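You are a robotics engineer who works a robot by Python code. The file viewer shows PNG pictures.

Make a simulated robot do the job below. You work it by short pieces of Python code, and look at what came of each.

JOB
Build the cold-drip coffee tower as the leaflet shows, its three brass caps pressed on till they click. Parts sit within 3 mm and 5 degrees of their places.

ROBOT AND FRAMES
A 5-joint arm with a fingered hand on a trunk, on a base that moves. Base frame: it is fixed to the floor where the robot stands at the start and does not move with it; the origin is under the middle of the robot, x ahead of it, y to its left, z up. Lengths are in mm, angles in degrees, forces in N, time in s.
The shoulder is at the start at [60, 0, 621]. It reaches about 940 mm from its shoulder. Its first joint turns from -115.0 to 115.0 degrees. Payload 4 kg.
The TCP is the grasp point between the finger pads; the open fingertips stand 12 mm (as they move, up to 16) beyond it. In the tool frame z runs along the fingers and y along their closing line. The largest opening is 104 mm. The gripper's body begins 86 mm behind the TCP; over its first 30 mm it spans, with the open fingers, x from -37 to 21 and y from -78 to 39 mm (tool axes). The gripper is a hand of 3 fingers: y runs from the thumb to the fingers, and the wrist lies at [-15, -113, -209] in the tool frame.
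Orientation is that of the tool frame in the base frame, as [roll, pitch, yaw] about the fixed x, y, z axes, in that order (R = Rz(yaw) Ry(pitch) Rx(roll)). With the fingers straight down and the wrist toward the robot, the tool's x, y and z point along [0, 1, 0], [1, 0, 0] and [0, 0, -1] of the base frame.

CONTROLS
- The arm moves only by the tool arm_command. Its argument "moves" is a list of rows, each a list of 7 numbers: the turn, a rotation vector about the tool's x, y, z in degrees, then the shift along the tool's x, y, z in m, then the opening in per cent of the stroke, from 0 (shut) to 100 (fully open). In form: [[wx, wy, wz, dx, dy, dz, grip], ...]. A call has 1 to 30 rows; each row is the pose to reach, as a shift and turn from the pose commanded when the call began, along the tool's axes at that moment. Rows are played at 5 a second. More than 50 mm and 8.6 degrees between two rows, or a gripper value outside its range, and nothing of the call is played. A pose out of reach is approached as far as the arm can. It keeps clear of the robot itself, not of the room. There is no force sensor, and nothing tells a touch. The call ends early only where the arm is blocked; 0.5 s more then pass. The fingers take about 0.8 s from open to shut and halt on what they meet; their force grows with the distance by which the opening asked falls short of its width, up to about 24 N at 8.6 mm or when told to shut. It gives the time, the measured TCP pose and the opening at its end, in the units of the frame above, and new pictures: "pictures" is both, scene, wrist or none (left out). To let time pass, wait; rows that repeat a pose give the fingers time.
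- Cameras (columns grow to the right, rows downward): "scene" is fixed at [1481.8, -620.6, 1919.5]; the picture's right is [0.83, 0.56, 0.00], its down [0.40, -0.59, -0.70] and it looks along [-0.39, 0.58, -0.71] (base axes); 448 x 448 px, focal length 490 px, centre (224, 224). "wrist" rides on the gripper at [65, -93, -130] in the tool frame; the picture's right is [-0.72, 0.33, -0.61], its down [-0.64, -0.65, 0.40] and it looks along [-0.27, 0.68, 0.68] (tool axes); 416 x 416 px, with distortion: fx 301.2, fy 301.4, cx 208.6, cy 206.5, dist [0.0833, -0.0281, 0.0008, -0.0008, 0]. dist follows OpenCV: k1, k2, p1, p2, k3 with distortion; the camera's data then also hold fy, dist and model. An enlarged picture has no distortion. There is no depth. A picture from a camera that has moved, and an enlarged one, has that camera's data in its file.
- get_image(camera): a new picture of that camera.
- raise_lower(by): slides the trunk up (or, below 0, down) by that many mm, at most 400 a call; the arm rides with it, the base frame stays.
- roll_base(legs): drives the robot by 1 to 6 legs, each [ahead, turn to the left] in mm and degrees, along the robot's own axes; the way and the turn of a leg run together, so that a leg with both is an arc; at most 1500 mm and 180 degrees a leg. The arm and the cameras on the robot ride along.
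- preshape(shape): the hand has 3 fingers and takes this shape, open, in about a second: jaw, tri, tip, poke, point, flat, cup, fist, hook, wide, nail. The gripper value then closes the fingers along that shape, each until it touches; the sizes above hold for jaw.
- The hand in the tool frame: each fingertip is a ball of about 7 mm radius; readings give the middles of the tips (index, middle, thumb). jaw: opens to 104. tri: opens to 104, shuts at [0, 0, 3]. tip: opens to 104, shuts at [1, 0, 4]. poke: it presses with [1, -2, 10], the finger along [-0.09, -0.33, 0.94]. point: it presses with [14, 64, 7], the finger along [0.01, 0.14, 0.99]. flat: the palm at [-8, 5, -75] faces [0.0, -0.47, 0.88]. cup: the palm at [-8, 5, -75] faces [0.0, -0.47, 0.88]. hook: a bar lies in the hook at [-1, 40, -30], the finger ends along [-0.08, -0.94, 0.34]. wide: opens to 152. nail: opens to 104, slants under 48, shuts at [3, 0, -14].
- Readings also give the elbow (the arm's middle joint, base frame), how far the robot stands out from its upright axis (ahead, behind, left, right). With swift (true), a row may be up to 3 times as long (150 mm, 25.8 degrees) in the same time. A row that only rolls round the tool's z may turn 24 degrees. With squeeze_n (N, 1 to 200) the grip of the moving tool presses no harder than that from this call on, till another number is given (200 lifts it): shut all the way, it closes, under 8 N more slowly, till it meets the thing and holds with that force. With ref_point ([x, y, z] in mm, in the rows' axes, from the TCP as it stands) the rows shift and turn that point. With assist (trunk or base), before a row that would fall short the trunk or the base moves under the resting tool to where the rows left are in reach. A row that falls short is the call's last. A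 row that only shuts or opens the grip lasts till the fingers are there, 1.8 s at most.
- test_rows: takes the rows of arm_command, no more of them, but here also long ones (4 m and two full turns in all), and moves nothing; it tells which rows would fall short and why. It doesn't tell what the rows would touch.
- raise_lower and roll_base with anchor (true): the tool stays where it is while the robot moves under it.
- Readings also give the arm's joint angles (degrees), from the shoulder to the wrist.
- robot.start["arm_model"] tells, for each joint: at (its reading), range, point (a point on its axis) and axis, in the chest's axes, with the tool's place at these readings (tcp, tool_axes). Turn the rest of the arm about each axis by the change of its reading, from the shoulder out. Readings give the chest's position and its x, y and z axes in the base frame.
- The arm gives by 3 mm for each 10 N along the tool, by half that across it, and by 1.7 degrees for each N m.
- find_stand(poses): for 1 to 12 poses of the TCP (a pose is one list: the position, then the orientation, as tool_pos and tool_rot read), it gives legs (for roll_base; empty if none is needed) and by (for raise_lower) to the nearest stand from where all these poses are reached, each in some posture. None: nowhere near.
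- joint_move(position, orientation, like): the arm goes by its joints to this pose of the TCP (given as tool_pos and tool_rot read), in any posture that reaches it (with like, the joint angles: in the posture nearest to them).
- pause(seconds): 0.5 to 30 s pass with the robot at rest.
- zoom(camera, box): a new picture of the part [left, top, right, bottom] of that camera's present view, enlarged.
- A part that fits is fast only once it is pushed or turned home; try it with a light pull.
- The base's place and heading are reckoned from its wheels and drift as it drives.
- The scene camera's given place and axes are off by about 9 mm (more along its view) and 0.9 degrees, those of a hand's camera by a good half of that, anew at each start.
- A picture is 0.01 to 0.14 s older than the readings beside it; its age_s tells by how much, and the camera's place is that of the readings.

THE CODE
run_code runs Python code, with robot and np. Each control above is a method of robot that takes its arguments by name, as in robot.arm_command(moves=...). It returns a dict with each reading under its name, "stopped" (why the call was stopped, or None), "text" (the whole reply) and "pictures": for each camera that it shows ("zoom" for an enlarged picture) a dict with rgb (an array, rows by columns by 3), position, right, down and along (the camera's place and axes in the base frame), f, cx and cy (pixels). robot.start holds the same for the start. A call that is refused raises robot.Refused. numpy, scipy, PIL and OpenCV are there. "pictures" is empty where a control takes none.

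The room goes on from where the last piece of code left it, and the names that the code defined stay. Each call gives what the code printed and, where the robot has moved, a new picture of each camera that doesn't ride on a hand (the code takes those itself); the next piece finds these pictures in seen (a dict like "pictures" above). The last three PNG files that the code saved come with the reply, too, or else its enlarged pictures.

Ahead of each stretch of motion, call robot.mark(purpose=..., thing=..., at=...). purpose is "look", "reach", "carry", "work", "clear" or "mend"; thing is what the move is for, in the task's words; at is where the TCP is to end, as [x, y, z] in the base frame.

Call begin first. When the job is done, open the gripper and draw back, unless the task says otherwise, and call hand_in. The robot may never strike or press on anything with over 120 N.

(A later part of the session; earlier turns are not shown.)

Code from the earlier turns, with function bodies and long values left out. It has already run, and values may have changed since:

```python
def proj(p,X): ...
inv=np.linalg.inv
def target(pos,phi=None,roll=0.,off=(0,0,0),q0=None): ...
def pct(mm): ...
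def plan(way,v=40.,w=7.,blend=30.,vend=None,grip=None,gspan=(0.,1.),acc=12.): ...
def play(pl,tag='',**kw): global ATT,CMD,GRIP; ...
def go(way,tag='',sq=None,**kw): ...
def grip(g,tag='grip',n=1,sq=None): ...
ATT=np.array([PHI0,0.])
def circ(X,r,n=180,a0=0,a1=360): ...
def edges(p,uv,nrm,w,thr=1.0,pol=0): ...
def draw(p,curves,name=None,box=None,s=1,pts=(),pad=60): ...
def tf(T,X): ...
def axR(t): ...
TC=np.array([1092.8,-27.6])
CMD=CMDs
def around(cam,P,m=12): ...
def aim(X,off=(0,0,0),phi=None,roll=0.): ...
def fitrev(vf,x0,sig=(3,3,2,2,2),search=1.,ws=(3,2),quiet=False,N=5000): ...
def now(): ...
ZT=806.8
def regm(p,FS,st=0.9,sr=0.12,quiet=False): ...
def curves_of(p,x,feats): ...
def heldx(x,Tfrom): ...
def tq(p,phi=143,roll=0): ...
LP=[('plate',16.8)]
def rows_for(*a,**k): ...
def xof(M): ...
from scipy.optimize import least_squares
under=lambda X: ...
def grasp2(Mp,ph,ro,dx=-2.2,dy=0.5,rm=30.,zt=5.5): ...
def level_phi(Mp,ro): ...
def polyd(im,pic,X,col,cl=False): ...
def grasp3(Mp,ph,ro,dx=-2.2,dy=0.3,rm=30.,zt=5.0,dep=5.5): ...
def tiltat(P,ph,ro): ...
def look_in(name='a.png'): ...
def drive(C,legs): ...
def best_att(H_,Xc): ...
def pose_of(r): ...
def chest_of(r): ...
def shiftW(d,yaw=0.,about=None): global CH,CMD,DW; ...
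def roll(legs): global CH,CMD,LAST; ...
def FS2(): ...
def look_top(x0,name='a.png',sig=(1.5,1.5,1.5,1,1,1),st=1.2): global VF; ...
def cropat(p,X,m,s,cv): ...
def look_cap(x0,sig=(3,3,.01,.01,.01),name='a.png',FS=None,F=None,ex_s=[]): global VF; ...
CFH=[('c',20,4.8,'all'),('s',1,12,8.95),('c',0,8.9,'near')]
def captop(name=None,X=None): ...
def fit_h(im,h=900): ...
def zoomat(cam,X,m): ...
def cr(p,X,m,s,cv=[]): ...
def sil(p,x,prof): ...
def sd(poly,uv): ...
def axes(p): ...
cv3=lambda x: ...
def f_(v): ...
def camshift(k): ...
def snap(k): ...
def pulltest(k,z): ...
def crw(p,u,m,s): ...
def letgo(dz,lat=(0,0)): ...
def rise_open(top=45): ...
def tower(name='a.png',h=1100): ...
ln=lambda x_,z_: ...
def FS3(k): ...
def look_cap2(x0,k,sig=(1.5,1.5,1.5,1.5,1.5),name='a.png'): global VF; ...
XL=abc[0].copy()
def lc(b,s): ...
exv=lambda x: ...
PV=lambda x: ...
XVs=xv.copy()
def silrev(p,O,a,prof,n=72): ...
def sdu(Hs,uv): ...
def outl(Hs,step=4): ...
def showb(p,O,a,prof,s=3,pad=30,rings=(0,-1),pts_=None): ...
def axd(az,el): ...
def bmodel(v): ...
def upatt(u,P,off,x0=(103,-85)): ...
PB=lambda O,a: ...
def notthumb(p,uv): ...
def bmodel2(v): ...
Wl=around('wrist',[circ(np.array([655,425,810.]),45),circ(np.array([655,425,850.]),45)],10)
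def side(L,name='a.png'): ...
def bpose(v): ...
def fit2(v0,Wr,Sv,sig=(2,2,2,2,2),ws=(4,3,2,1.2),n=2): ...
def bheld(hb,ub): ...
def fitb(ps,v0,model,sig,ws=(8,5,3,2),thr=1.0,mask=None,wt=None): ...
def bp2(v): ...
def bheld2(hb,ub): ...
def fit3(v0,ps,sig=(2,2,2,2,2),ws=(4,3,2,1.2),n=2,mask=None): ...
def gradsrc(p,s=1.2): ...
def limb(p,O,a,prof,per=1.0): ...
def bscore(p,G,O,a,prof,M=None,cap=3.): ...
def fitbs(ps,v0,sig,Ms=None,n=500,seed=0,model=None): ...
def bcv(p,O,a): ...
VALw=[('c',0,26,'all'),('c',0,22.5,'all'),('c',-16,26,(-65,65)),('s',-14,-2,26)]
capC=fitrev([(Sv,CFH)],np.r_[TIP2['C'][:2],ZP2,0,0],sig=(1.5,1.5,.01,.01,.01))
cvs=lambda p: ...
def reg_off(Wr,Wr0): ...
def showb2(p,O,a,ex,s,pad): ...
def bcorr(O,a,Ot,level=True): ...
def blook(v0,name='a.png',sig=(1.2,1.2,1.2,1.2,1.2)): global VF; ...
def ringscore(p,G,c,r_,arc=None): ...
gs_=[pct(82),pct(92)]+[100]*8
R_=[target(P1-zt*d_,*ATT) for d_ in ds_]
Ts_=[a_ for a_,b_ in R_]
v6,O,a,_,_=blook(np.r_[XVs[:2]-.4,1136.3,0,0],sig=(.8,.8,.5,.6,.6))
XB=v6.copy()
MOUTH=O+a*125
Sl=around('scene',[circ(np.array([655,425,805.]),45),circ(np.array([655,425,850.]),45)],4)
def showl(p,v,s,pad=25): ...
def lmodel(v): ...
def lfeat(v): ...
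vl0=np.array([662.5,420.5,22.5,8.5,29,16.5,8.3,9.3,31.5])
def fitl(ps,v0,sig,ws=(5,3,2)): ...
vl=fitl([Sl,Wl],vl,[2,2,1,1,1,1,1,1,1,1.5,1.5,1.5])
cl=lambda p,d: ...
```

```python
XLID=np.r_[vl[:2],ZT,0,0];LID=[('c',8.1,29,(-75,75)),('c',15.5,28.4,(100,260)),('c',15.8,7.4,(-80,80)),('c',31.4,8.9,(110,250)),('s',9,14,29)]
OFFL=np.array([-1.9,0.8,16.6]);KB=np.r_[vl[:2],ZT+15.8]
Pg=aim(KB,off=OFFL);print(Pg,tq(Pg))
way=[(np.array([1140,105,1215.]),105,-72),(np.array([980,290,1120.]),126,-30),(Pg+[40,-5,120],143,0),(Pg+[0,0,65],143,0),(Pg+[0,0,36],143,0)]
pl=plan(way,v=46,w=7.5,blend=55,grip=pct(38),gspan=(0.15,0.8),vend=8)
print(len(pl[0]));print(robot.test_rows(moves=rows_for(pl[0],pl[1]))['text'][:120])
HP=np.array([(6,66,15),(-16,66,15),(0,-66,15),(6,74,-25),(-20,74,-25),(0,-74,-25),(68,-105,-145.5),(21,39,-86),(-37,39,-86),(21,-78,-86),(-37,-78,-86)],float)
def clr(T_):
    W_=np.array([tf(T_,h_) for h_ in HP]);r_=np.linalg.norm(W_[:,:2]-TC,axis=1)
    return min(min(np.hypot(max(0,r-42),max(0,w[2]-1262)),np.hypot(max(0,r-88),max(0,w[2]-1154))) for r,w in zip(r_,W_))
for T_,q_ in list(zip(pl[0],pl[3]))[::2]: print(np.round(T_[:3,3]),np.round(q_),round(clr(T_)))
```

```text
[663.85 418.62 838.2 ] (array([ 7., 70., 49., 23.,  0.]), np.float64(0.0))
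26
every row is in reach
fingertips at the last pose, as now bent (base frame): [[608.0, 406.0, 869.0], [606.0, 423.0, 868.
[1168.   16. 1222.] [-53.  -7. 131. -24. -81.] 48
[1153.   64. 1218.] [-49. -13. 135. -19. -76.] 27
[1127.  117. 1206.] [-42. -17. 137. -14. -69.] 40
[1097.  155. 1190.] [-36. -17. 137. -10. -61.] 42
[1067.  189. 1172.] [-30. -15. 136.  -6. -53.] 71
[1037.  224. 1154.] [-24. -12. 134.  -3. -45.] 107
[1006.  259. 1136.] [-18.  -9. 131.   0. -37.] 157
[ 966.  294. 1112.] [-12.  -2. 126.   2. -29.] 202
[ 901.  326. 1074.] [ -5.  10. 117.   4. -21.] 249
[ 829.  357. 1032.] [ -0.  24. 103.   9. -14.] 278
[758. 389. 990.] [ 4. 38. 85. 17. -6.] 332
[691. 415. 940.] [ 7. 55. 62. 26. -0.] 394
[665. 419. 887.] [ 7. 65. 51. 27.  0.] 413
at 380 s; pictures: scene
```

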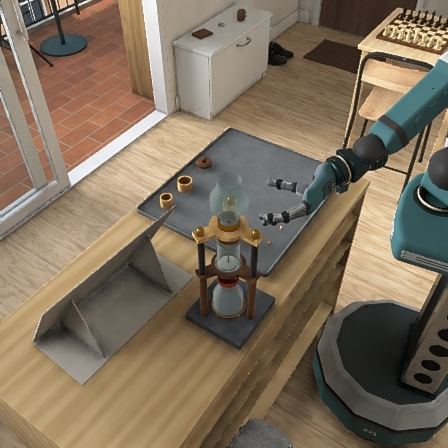

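```python
way=[(np.array([1140,108,1205.]),105,-72),(np.array([975,285,1080.]),126,-30),(Pg+[40,-5,120],143,0),(Pg+[0,0,65],143,0),(Pg+[0,0,36],143,0)]
pl=plan(way,v=46,w=7.5,blend=55,grip=pct(38),gspan=(0.1,0.8),vend=8)
print(len(pl[0]),min(clr(T_) for T_ in pl[0]),np.min(pl[3],0));t_=robot.test_rows(moves=rows_for(pl[0],pl[1]))['text'];print(t_[:30])
assert t_.startswith('every row') and min(clr(T_) for T_ in pl[0])>22
robot.mark(purpose='reach',thing='wooden lid',at=list(Pg))
play(pl,'to lid');print(LAST['fingertips'])
Wr=around('wrist',[circ(XLID[:3],38),circ(XLID[:3]+[0,0,34],25)],10);Sv=around('scene',[circ(XLID[:3],45),circ(XLID[:3]+[0,0,90],45)],4)
xw=fitrev([(Wr,LID)],XLID,sig=(2.5,2.5,1.5,.01,.01));xb=fitrev([(Wr,LID)],XLID,sig=(2.5,2.5,.01,.01,.01));print('knob base in tool',tf(inv(now()),xw[:3]+[0,0,15.8]))
side([fit_h(draw(Wr,curves_of(Wr,xw,LID),pad=150),850),fit_h(draw(Sv,curves_of(Sv,XLID,LID),box=[0,0,9999,9999],s=2),850)],'a.png')
```

```text
25 27.142720912027002 [-52.66 -16.21  50.69 -23.85 -80.53]
every row is in reach
fingerti
to lid t 385.2 cmd [663.85 418.62 874.2 ] err [ 3.58  1.32 -1.9 ] rerr [ 0.14 -0.4   0.27] gap 35.3 q [ 7.3 66.8 50.7 25.9 -0.2] chest [1493.1, 495.6, 1112.5] 
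[[5.5, 26.1, 3.7], [-10.2, 25.5, 4.0], [0.8, -26.1, 3.7]]
fit [663.46 421.35 804.71   0.     0.  ] ['143/167']
fit [664.8  420.31 806.8    0.     0.  ] ['111/167']
knob base in tool [-3.45  3.94 51.54]
at 385 s; pictures: scene, a.png
```

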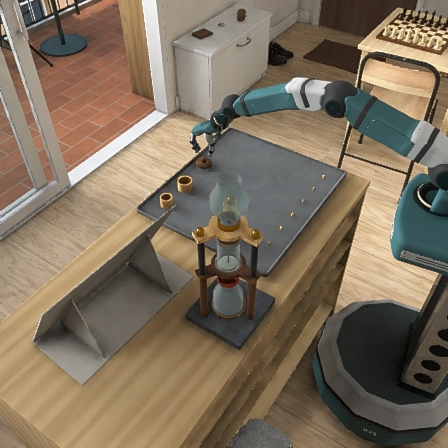

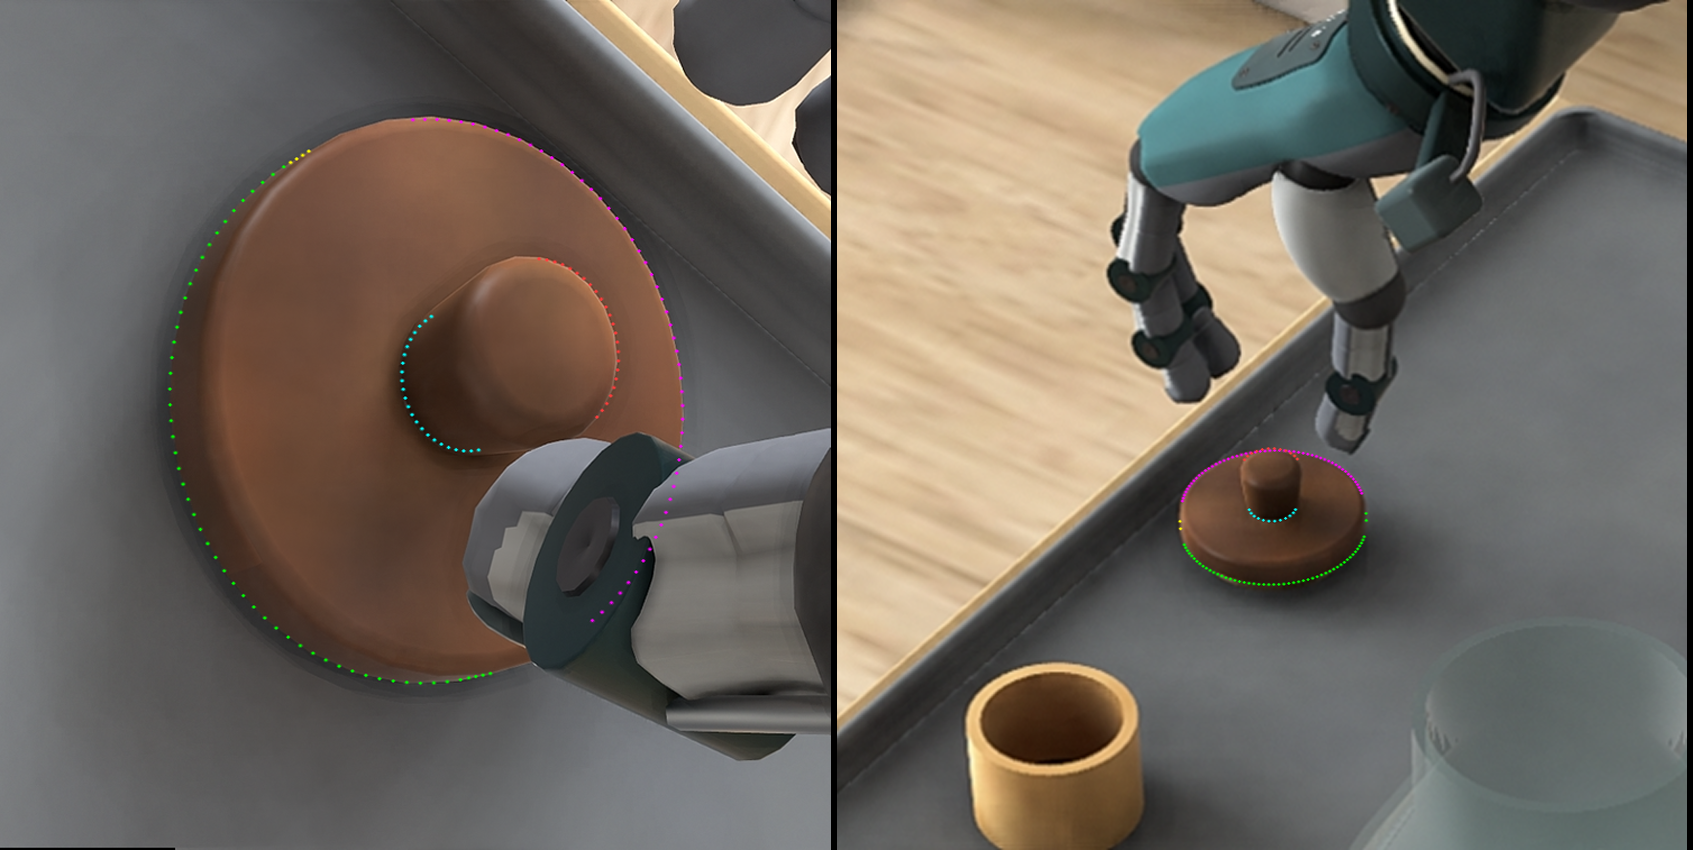

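```python
Xk=(xw[:3]+xb[:3])/2+[0,0,15.8]
d=Xk-tf(now(),OFFL);Pg2=CMD[:3,3]+d;print(d)
robot.mark(purpose='reach',thing='wooden lid',at=list(Pg2))
go([(np.r_[Pg2[:2],Pg2[2]+18],143,0),(Pg2,143,0)],'down',v=12,vend=3,acc=4,blend=4,grip=pct(30));print(LAST['fingertips'])
Wr=around('wrist',[circ(XLID[:3],38),circ(XLID[:3]+[0,0,34],25)],10);Sv=around('scene',[circ(XLID[:3],45),circ(XLID[:3]+[0,0,60],45)],4)
xw=fitrev([(Wr,LID)],np.r_[Xk-[0,0,15.8],0,0],sig=(2,2,1.5,.01,.01));xb=fitrev([(Wr,LID)],np.r_[Xk-[0,0,15.8],0,0],sig=(2,2,.01,.01,.01))
print('knob base in tool',tf(inv(now()),xw[:3]+[0,0,15.8]),tf(inv(now()),xb[:3]+[0,0,15.8]))
side([fit_h(draw(Wr,curves_of(Wr,xw,LID),pad=150),850),fit_h(draw(Sv,curves_of(Sv,XLID,LID),box=[0,0,9999,9999],s=2),850)],'a.png')
```

```text
[ -2.31   0.79 -33.92]
down t 386.5 cmd [661.55 419.41 840.28] err [ 3.58  1.23 -0.38] rerr [ 0.24 -0.39  0.34] gap 27.8 q [ 7.4 70.9 48.3 24.1 -0.3] chest [1492.9, 495.4, 1112.5] 
[[6.1, 22.0, 4.0], [-11.0, 21.7, 3.7], [1.0, -23.4, 2.9]]
fit [663.36 421.61 805.52   0.     0.  ] ['119/167']
fit [663.48 421.54 805.76  -0.    -0.  ] ['117/167']
knob base in tool [-2.5   1.23 17.93] [-2.43  1.12 17.69]
at 387 s; pictures: scene, a.png
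```

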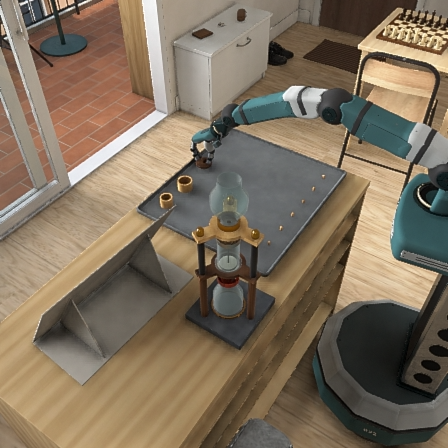

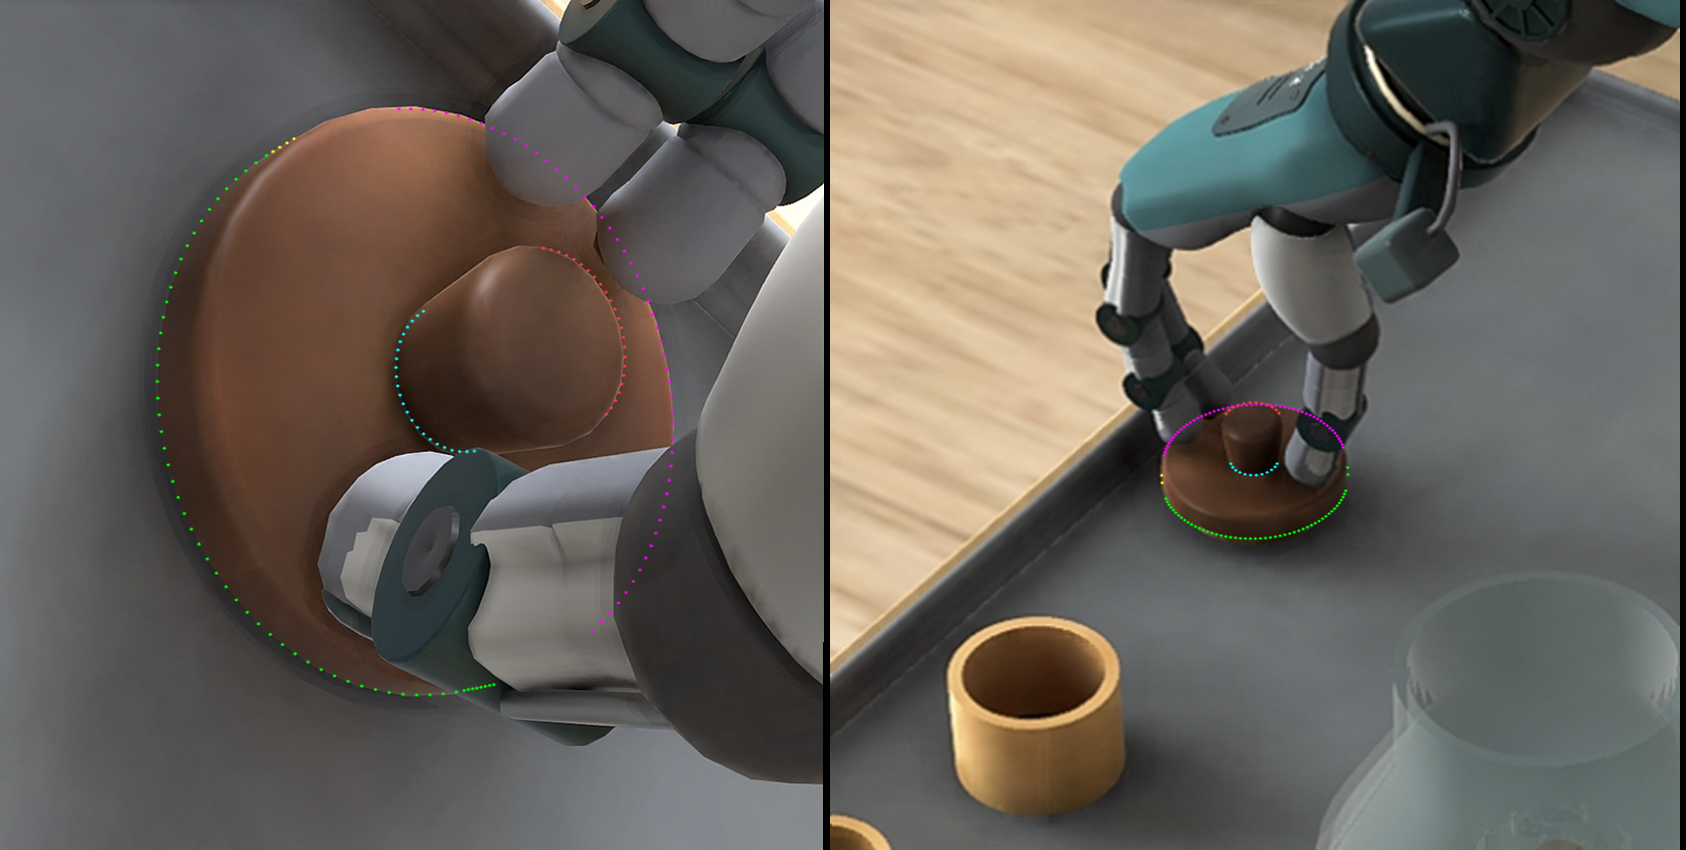

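```python
d=now()[:3,:3]@(np.array([-2.47,1.17,17.8])-np.array([-1.9,0.9,15.8]))
robot.mark(purpose='reach',thing='wooden lid',at=list(CMD[:3,3]+d))
go([(CMD[:3,3]+d,143,0)],'deeper',v=3,vend=2,acc=3,grip=pct(24))
grip(0,'close',sq=9);print(LAST['fingertips'])
Wr=around('wrist',[circ(XLID[:3],38),circ(XLID[:3]+[0,0,34],25)],10);Sv=around('scene',[circ(XLID[:3],45),circ(XLID[:3]+[0,0,60],45)],4)
LIDH=[('c',8.1,29,(-75,75)),('c',15.5,28.4,(100,260)),('c',31.4,8.9,(110,250)),('s',9,14,29)]
xg=fitrev([(Wr,LIDH)],xb,sig=(2,2,.5,2,2));Tg=now();xs=fitrev([(Sv,LIDH)],XLID,sig=(2,2,.01,2,2))
print('knob base in tool',tf(inv(now()),xg[:3]+[0,0,15.8]))
side([fit_h(draw(Wr,curves_of(Wr,xg,LID),pad=150),850),fit_h(draw(Sv,curves_of(Sv,xs,LID),box=[0,0,9999,9999],s=2),850)],'a.png')
```

```text
deeper t 387.2 cmd [661.25 419.96 838.28] err [4.27 1.68 0.02] rerr [ 0.24 -0.39  0.38] gap 25.8 q [ 7.4 71.1 48.2 24.  -0.3] chest [1493.0, 495.5, 1112.5] 
close t 388.2 cmd [661.25 419.96 838.28] err [4.17 1.68 0.12] rerr [ 0.23 -0.29  0.38] gap 12.1 q [ 7.4 71.1 48.2 24.  -0.3] chest [1493.0, 495.5, 1112.5] 
tips [[6.1, 13.7, 4.9], [-11.0, 10.5, 3.6], [-0.1, -16.7, 2.8]]
[[6.1, 13.7, 4.9], [-11.0, 10.5, 3.6], [-0.1, -16.7, 2.8]]
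fit [663.91 421.85 805.67   0.08  -0.24] ['89/143']
fit [663.4  420.21 806.8   -0.51   0.75] ['96/143']
knob base in tool [-2.26  0.8  16.16]
at 388 s; pictures: scene, a.png
```

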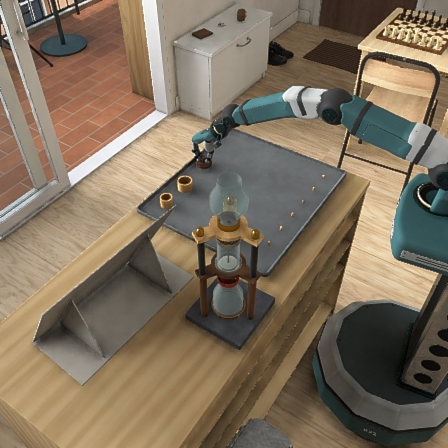

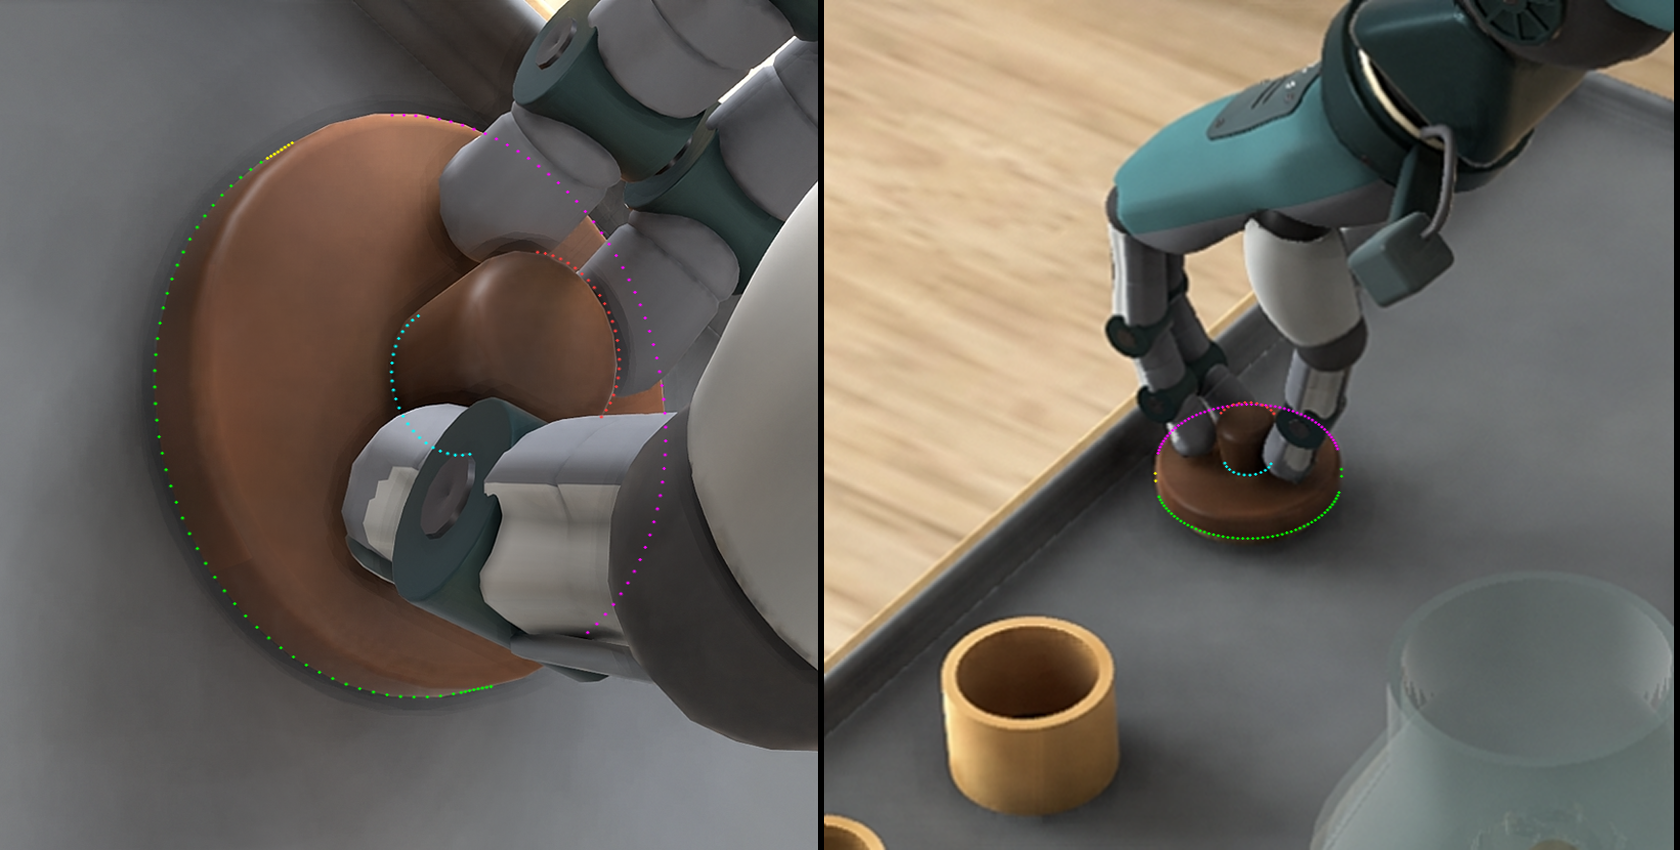

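```python
robot.mark(purpose='carry',thing='wooden lid',at=list(np.r_[MOUTH[:2],MOUTH[2]+24]))
P1=CMD[:3,3].copy()
go([(P1+[3,-1,35],143,0)],'lift',v=10,acc=4,vend=8);print(LAST['fingertips'])
xh=heldx(xg,Tg)
Wr=around('wrist',[circ(xh[:3],38),circ(xh[:3]+[0,0,34],25)],10);Sv=around('scene',[circ(xh[:3],45),circ(xh[:3]+[0,0,60],45)],4)
xh=fitrev([(Wr,LIDH)],xh,sig=(1.5,1.5,1,2.5,2.5));Th=now();xs=fitrev([(Sv,LIDH)],xh,sig=(2,2,.01,2,2))
print('knob base in tool',tf(inv(now()),xh[:3]+axR(xh[3:5])@[0,0,15.8]))
side([fit_h(draw(Wr,curves_of(Wr,xh,LID),pad=150),850),fit_h(draw(Sv,curves_of(Sv,xs,LID),box=[0,0,9999,9999],s=2),850)],'a.png')
hl=tf(inv(now()),xh[:3]);ul=now()[:3,:3].T@axR(xh[3:5])[:,2]
Pc=np.r_[MOUTH[:2],MOUTH[2]+8];(p4,r4),e=upatt(ul,Pc,hl,x0=(143,.5));Ph=aim(Pc,off=hl,phi=p4,roll=r4);print(p4,r4,Ph,tq(Ph,p4,r4))
P1=CMD[:3,3].copy()
way=[(P1+[40,-25,75],143,0),(np.array([880,200,1190.]),p4,r4),(np.array([1010,55,1312.]),p4,r4),(np.r_[Ph[:2]+[-6,6],1314],p4,r4),(Ph,p4,r4)]
pl=plan(way,v=38,blend=35,vend=4,acc=6)
print(len(pl[0]),robot.test_rows(moves=rows_for(pl[0],pl[1]))['text'][:200])
for T_,q_ in list(zip(pl[0],pl[3]))[-12:]: 
    b_=tf(T_,hl);print(np.round(T_[:3,3]),np.round(q_),'lid bottom over mouth',round(b_[2]-MOUTH[2]),'r',round(np.linalg.norm(b_[:2]-MOUTH[:2])))
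```

```text
lift t 389.6 cmd [664.25 418.96 873.28] err [ 3.07  2.58 -2.68] rerr [ 0.23 -0.29  0.29] gap 10.9 q [ 7.4 66.9 50.7 25.7 -0.3] chest [1493.1, 495.5, 1112.5] 
[[5.7, 13.1, 4.0], [-10.7, 11.5, 4.0], [0.5, -14.3, 3.1]]
fit [664.83 422.88 838.55   0.12  -1.59] ['105/143']
fit [663.22 424.02 838.55   0.92  -1.37] ['92/143']
knob base in tool [-3.33  2.44 16.42]
141.71398691370007 -0.30204856624517074 [1098.22  -27.34 1301.08] (array([-44.,  20.,  62.,  60.,  -0.]), np.float64(0.0))
27 every row is in reach
fingertips at the last pose, as now bent (base frame): [[1097.0, -44.0, 1297.0], [1083.0, -33.0, 1297.0], [1107.0, -18.0, 1297.0]]
[ 905.  172. 1214.] [-18.  18.  79.  45.  -0.] lid bottom over mouth -80 r 278
[ 926.  149. 1233.] [-21.  17.  77.  48.  -0.] lid bottom over mouth -60 r 247
[ 947.  125. 1253.] [-24.  17.  74.  51.  -0.] lid bottom over mouth -41 r 216
[ 968.  102. 1272.] [-27.  17.  71.  54.  -0.] lid bottom over mouth -21 r 185
[ 988.   79. 1292.] [-30.  17.  67.  58.  -0.] lid bottom over mouth -2 r 154
[1011.   55. 1307.] [-33.  18.  63.  61.  -0.] lid bottom over mouth 14 r 120
[1036.   31. 1313.] [-36.  18.  62.  62.  -0.] lid bottom over mouth 19 r 86
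[1057.   11. 1313.] [-39.  19.  61.  62.  -0.] lid bottom over mouth 20 r 57
[1074.   -5. 1313.] [-41.  19.  60.  62.  -0.] lid bottom over mouth 20 r 33
[1087.  -17. 1311.] [-43.  20.  60.  62.  -0.] lid bottom over mouth 18 r 16
[1095.  -24. 1306.] [-44.  20.  61.  61.  -0.] lid bottom over mouth 13 r 5
[1098.  -27. 1301.] [-44.  20.  62.  60.  -0.] lid bottom over mouth 8 r 1
at 390 s; pictures: scene, a.png
```

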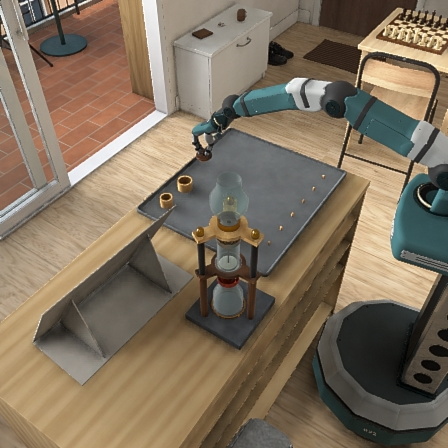

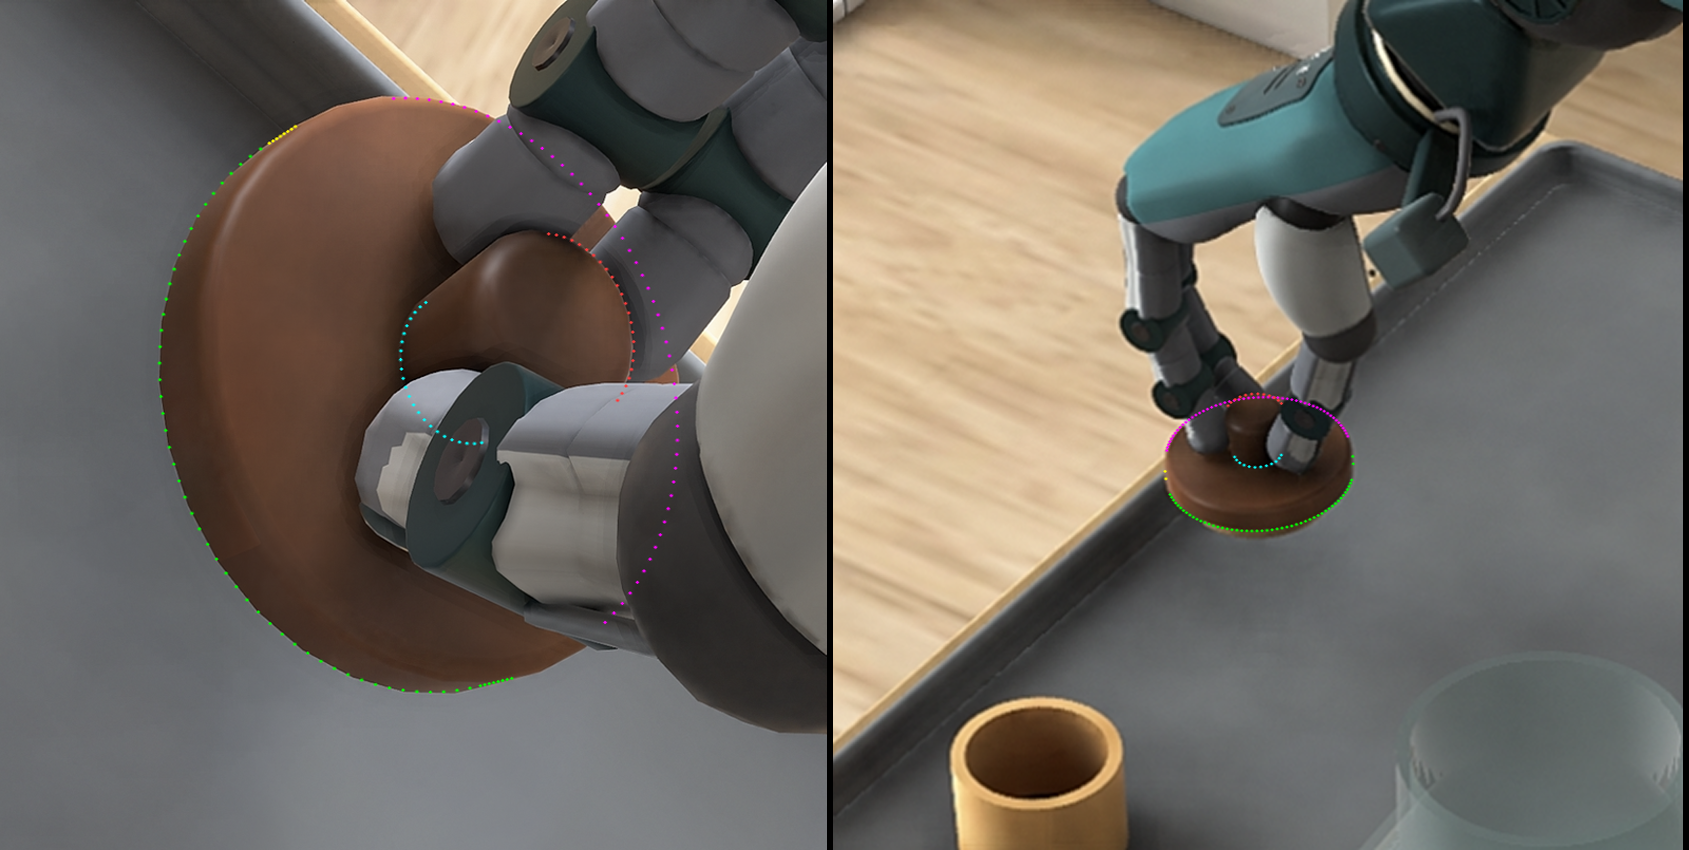

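```python
play(pl,'carry');print(LAST['fingertips'])
xh=heldx(xh,Th);Th=now()
def lidlook(x0,name='a.png',sig=(1.5,1.5,1.2,2,2)):
    global VF
    Ob_,ab_,_=bp2(XB)
    Wr0=around('wrist',[circ(x0[:3],45),circ(x0[:3]+[0,0,34],25),circ(XL[:3],90),circ(Ob_+ab_*65,48)],10);Sv=around('scene',[circ(x0[:3]+[0,0,60],55),circ(XL[:3],90)],4)
    Wr=regm(Wr0,[(np.r_[XVs[:3],0,0],VALw),(XL,LP),(capC,CFH),(np.r_[MOUTH,0,0],[('c',0,26.7,(-80,80)),('s',-20,-2,26.7),('c',-45,41.9,(-100,-60)),('c',-45,41.9,(60,100)),('s',-73,-47,41.9)])],st=1.5);VF=(Wr,Sv)
    x=fitrev([(Wr,LIDH),(Sv,LIDH)],x0,sig=sig);print('knob base in tool',tf(inv(now()),x[:3]+axR(x[3:5])@[0,0,15.8]),'lid bottom - mouth',x[:3]-MOUTH)
    ex=lambda p:curves_of(p,x,LID)+[circ(MOUTH,26.7,60),circ(x[:3],22,50)]
    side([fit_h(showb2(Wr,Ob_,ab_,ex(Wr)+curves_of(Wr,XL,LP),1,200),1000),fit_h(showb2(Sv,Ob_,ab_,ex(Sv),3,110),1000)],name);return x
xh=lidlook(xh)
```

```text
carry t 395.4 cmd [1098.22  -27.34 1301.08] err [ 3.93  2.57 -1.79] rerr [ 0.09 -0.03  0.03] gap 13.1 q [-44.2  19.4  62.6  59.8  -0.3] chest [1493.1, 495.5, 1112.5] 
[[5.4, 11.9, 3.5], [-10.2, 10.9, 2.8], [-0.2, -13.7, 2.0]]
  regm [ 0.18  0.01 -0.11  0.12 -0.86 -1.29] 504/738
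fit [1098.65  -25.76 1270.56   -0.      1.02] ['78/143', '87/143']
knob base in tool [-1.53  2.   12.91] lid bottom - mouth [3.88 1.01 9.38]
at 395 s; pictures: scene, a.png
```

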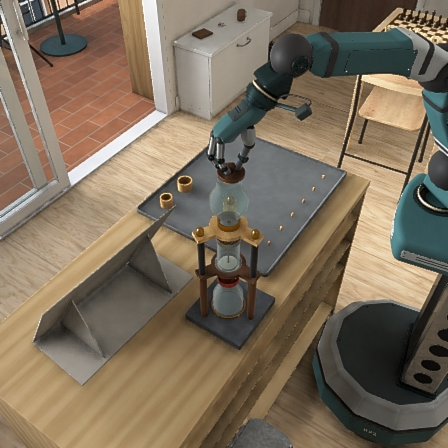

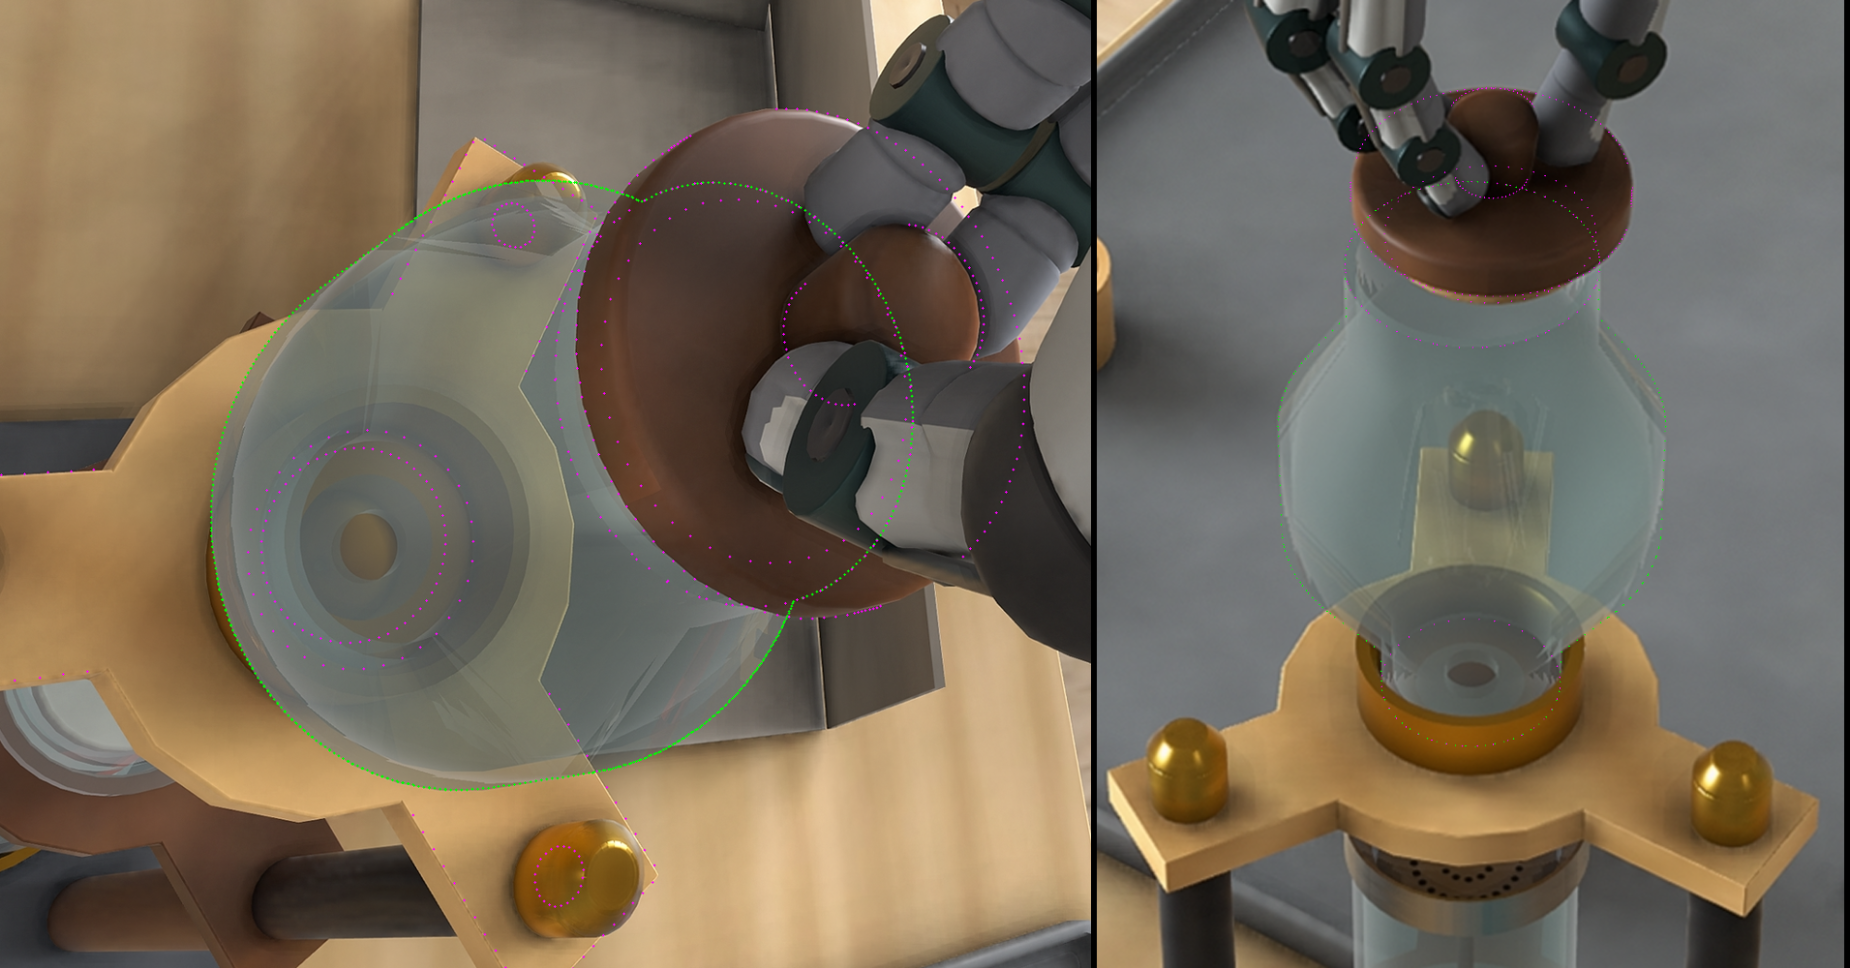

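```python
Th=now();al=axR(xh[3:5])[:,2]
c_=bcorr(xh[:3],al,np.r_[MOUTH[:2]+[-.3,-.25],MOUTH[2]+2.3]);print(c_,ATT)
robot.mark(purpose='carry',thing='wooden lid',at=list(c_[0]-[0,0,10]))
go([c_],'align',v=4,vend=2,acc=2.5);print(LAST['fingertips'])
xh=lidlook(heldx(xh,Th));Th=now()
print('scene only',fitrev([(VF[1],LIDH)],xh,sig=(1.5,1.5,.01,1,1))[:3]-MOUTH,'wrist only',fitrev([(VF[0],LIDH)],xh,sig=(1.5,1.5,.01,1,1))[:3]-MOUTH)
```

```text
(array([1093.55,  -28.65, 1294.03]), np.float64(142.28525530286998), np.float64(1.0781782247508447)) [141.71  -0.3 ]
align t 396.3 cmd [1093.55  -28.65 1294.03] err [4.51 0.47 0.96] rerr [0.03 0.18 0.39] gap 13.1 q [-43.9  20.2  62.4  59.6   0.9] chest [1493.0, 495.3, 1112.5] 
[[5.4, 11.9, 3.5], [-10.2, 10.9, 2.8], [-0.2, -13.7, 2.0]]
  regm [ 0.16  0.05 -0.14 -0.74 -0.07 -0.51] 482/721
fit [1094.18  -28.05 1263.71    0.04   -0.08] ['75/143', '80/143']
knob base in tool [-1.83  1.78 14.38] lid bottom - mouth [-0.58 -1.28  2.53]
fit [1094.23  -28.01 1263.71   -0.15    0.09] ['93/143']
fit [1093.87  -27.97 1263.71    0.55    0.72] ['85/143']
scene only [-0.53 -1.24  2.53] wrist only [-0.9  -1.19  2.53]
at 396 s; pictures: scene, a.png
```

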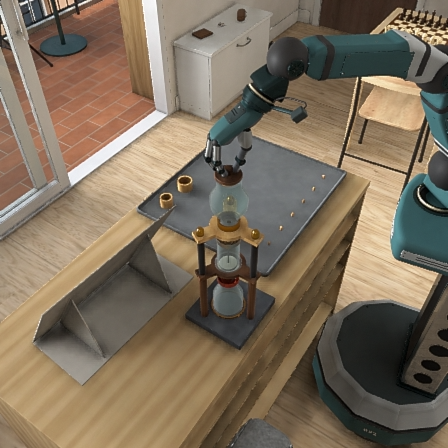

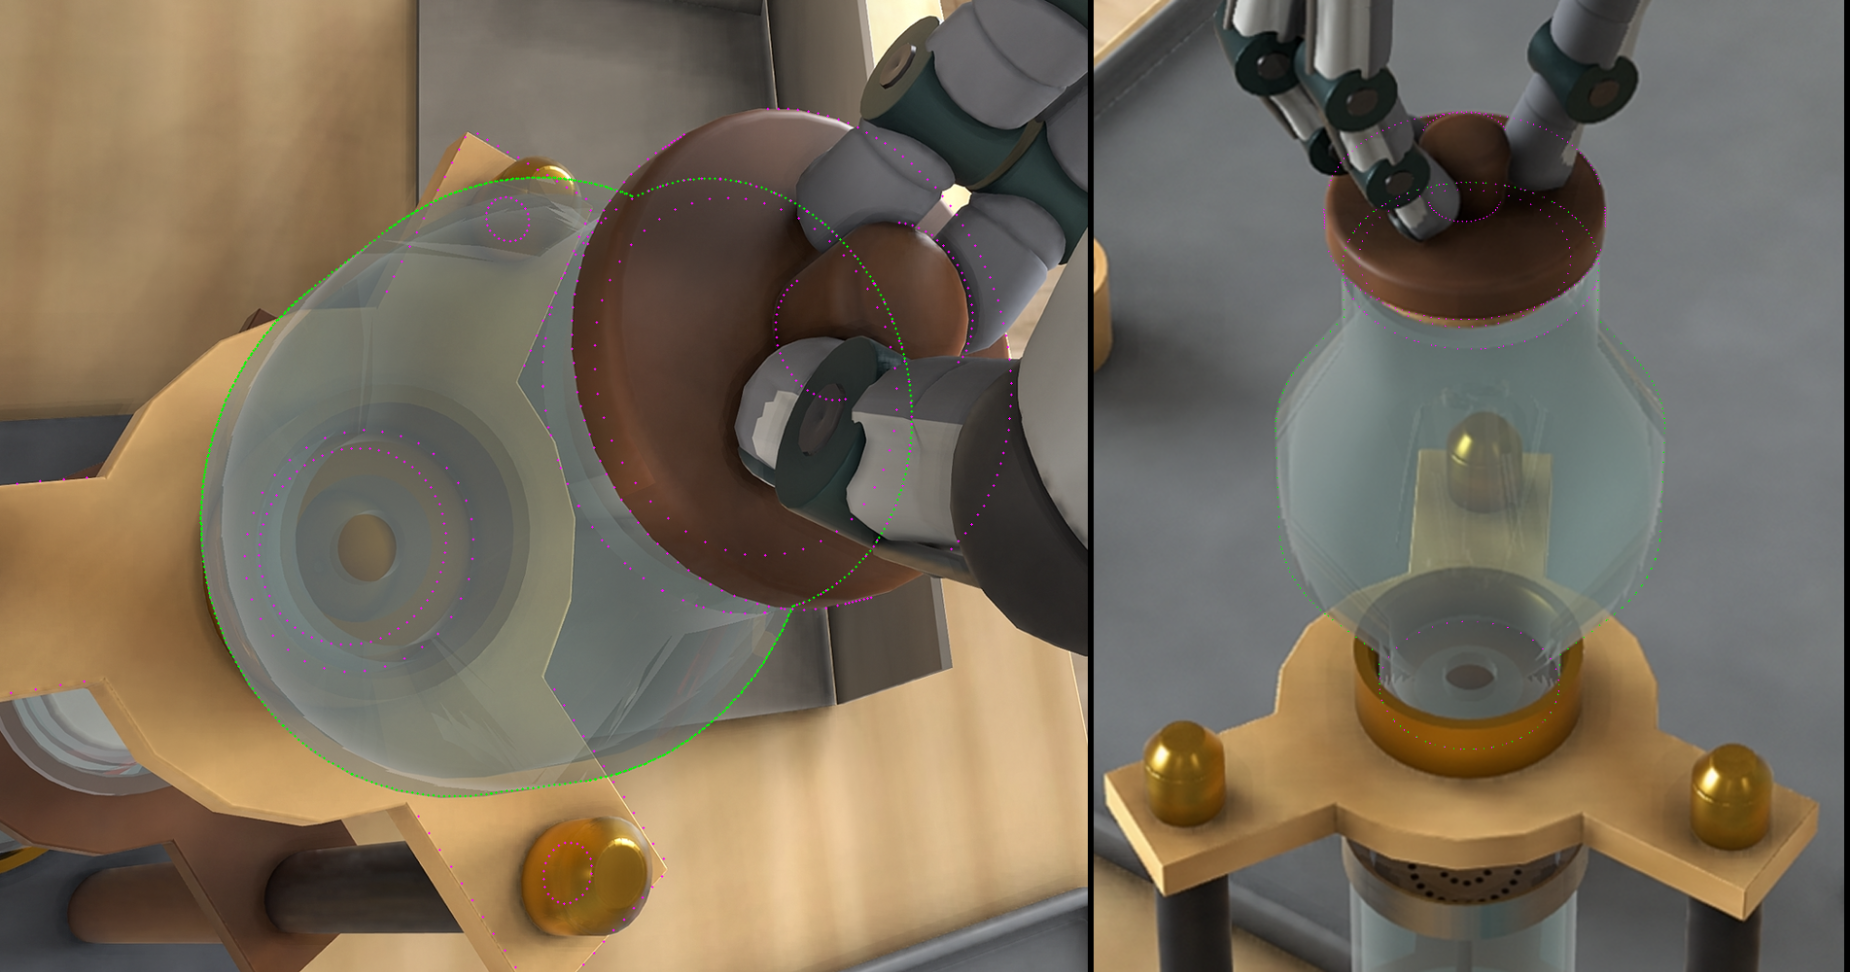

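```python
P1=CMD[:3,3].copy();d=np.array([.35,.9,0])
robot.mark(purpose='carry',thing='wooden lid',at=list(P1+d-[0,0,9.5]))
go([(P1+d-[0,0,1.5],*ATT),(P1+d-[0,0,9.5],*ATT)],'insert',v=2.5,blend=.5,vend=1.5,acc=2);print(LAST['fingertips'])
xh=lidlook(heldx(xh,Th));Th=now()
print('disc over rim',xh[2]+8.1-MOUTH[2])
print(fitrev([(VF[1],LP)],XL,sig=(1.2,1.2,.01,.2,.2,.8))-XL)
```

```text
insert t 397.6 cmd [1093.9   -27.75 1284.53] err [ 4.26  1.27 -0.14] rerr [0.03 0.18 0.41] gap 13.1 q [-43.9  19.6  64.7  57.8   0.8] chest [1493.1, 495.4, 1112.5] 
[[5.4, 11.9, 3.5], [-10.2, 10.9, 2.8], [-0.2, -13.7, 2.0]]
  regm [-0.01 -0.17 -0.08  0.71 -1.38 -0.38] 449/731
fit [1093.84  -27.39 1255.38    1.06    0.95] ['81/143', '35/143']
knob base in tool [-1.69  2.46 13.27] lid bottom - mouth [-0.93 -0.62 -5.8 ]
disc over rim 2.301501979830846
fit [1094.65  -27.9  1132.5    -0.16    0.02 -117.61] ['83/240']
[ 0.17  0.28 -0.   -0.16  0.02 -0.33]
at 398 s; pictures: scene, a.png
```

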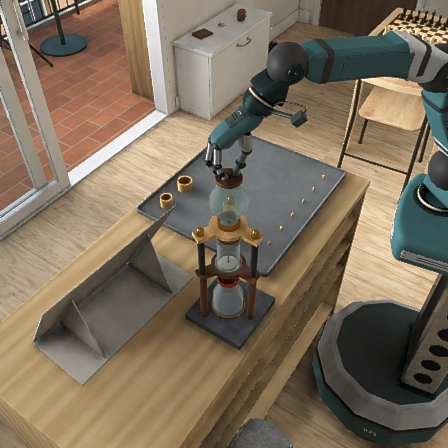

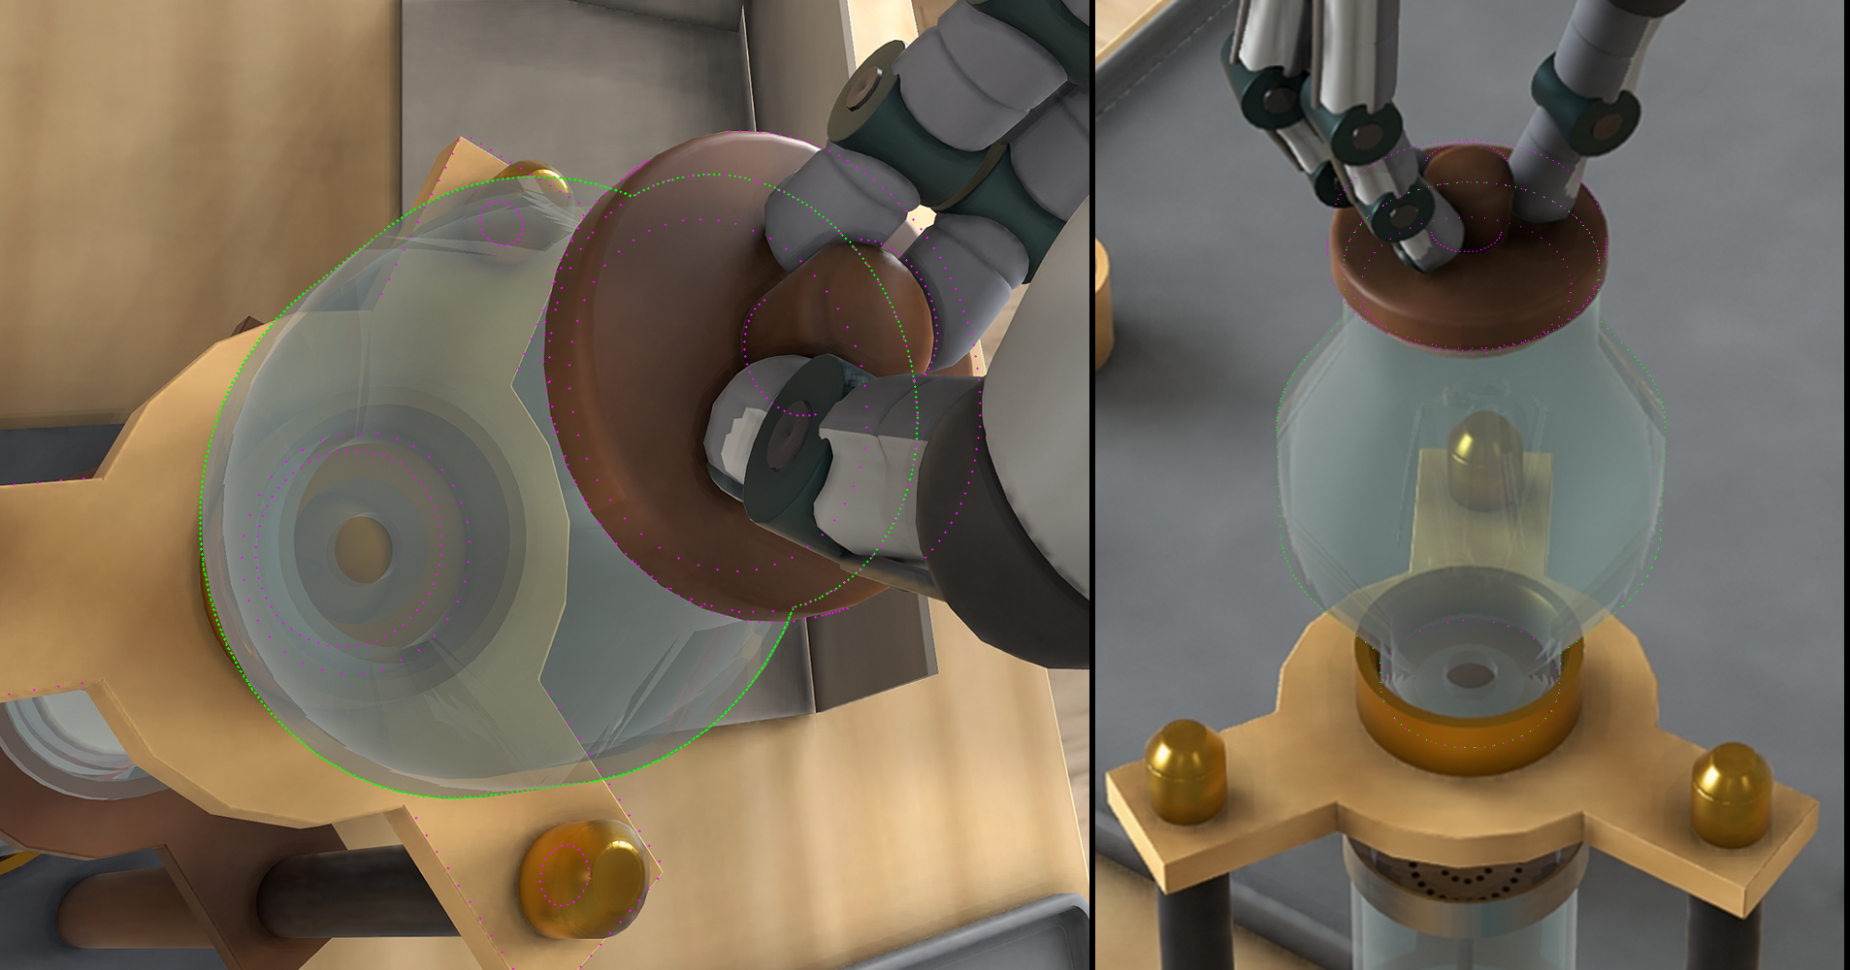

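```python
P1=CMD[:3,3].copy()
robot.mark(purpose='clear',thing='wooden lid',at=list(P1+[0,0,30]))
zs_=(0,1.5,5,12,21,28,30);gs_=[pct(g_) for g_ in (21,25,29,33,37,40,42)]
R_=[target(P1+[0,0,z_],*ATT) for z_ in zs_];Ts_=[a_ for a_,b_ in R_];Ts_[0]=CMD.copy()
t_=robot.test_rows(moves=rows_for(Ts_,gs_))['text'];print(t_[:30]);assert t_.startswith('every row')
play((Ts_,gs_,np.array([np.r_[T_[:3,3],ATT] for T_ in Ts_]),np.array([b_ for a_,b_ in R_])),'let go')
LIDH_=LIDH;LIDH=LID
xl_=lidlook(np.r_[MOUTH[:2]-.3,MOUTH[2]-8.1,0,0],sig=(1,1,1.2,1.5,1.5))
print('disc over rim',xl_[2]+8.1-MOUTH[2],'off TC',xl_[:2]-TC)
```

```text
every row is in reach
fingerti
let go t 399.9 cmd [1093.9   -27.75 1314.53] err [ 4.56  1.47 -0.34] rerr [0.03 0.18 0.41] gap 40.8 q [-43.9  21.4  57.4  63.5   0.8] chest [1493.1, 495.4, 1112.5] 
  regm [ 0.1   0.08 -0.04  0.46 -0.84 -0.24] 414/714
fit [1094.66  -26.97 1253.17   -0.11   -0.45] ['105/167', '107/167']
knob base in tool [-2.57  1.61 44.09] lid bottom - mouth [-0.11 -0.2  -8.01]
disc over rim 0.089806007759762 off TC [1.45 1.19]
at 400 s; pictures: scene, a.png
```

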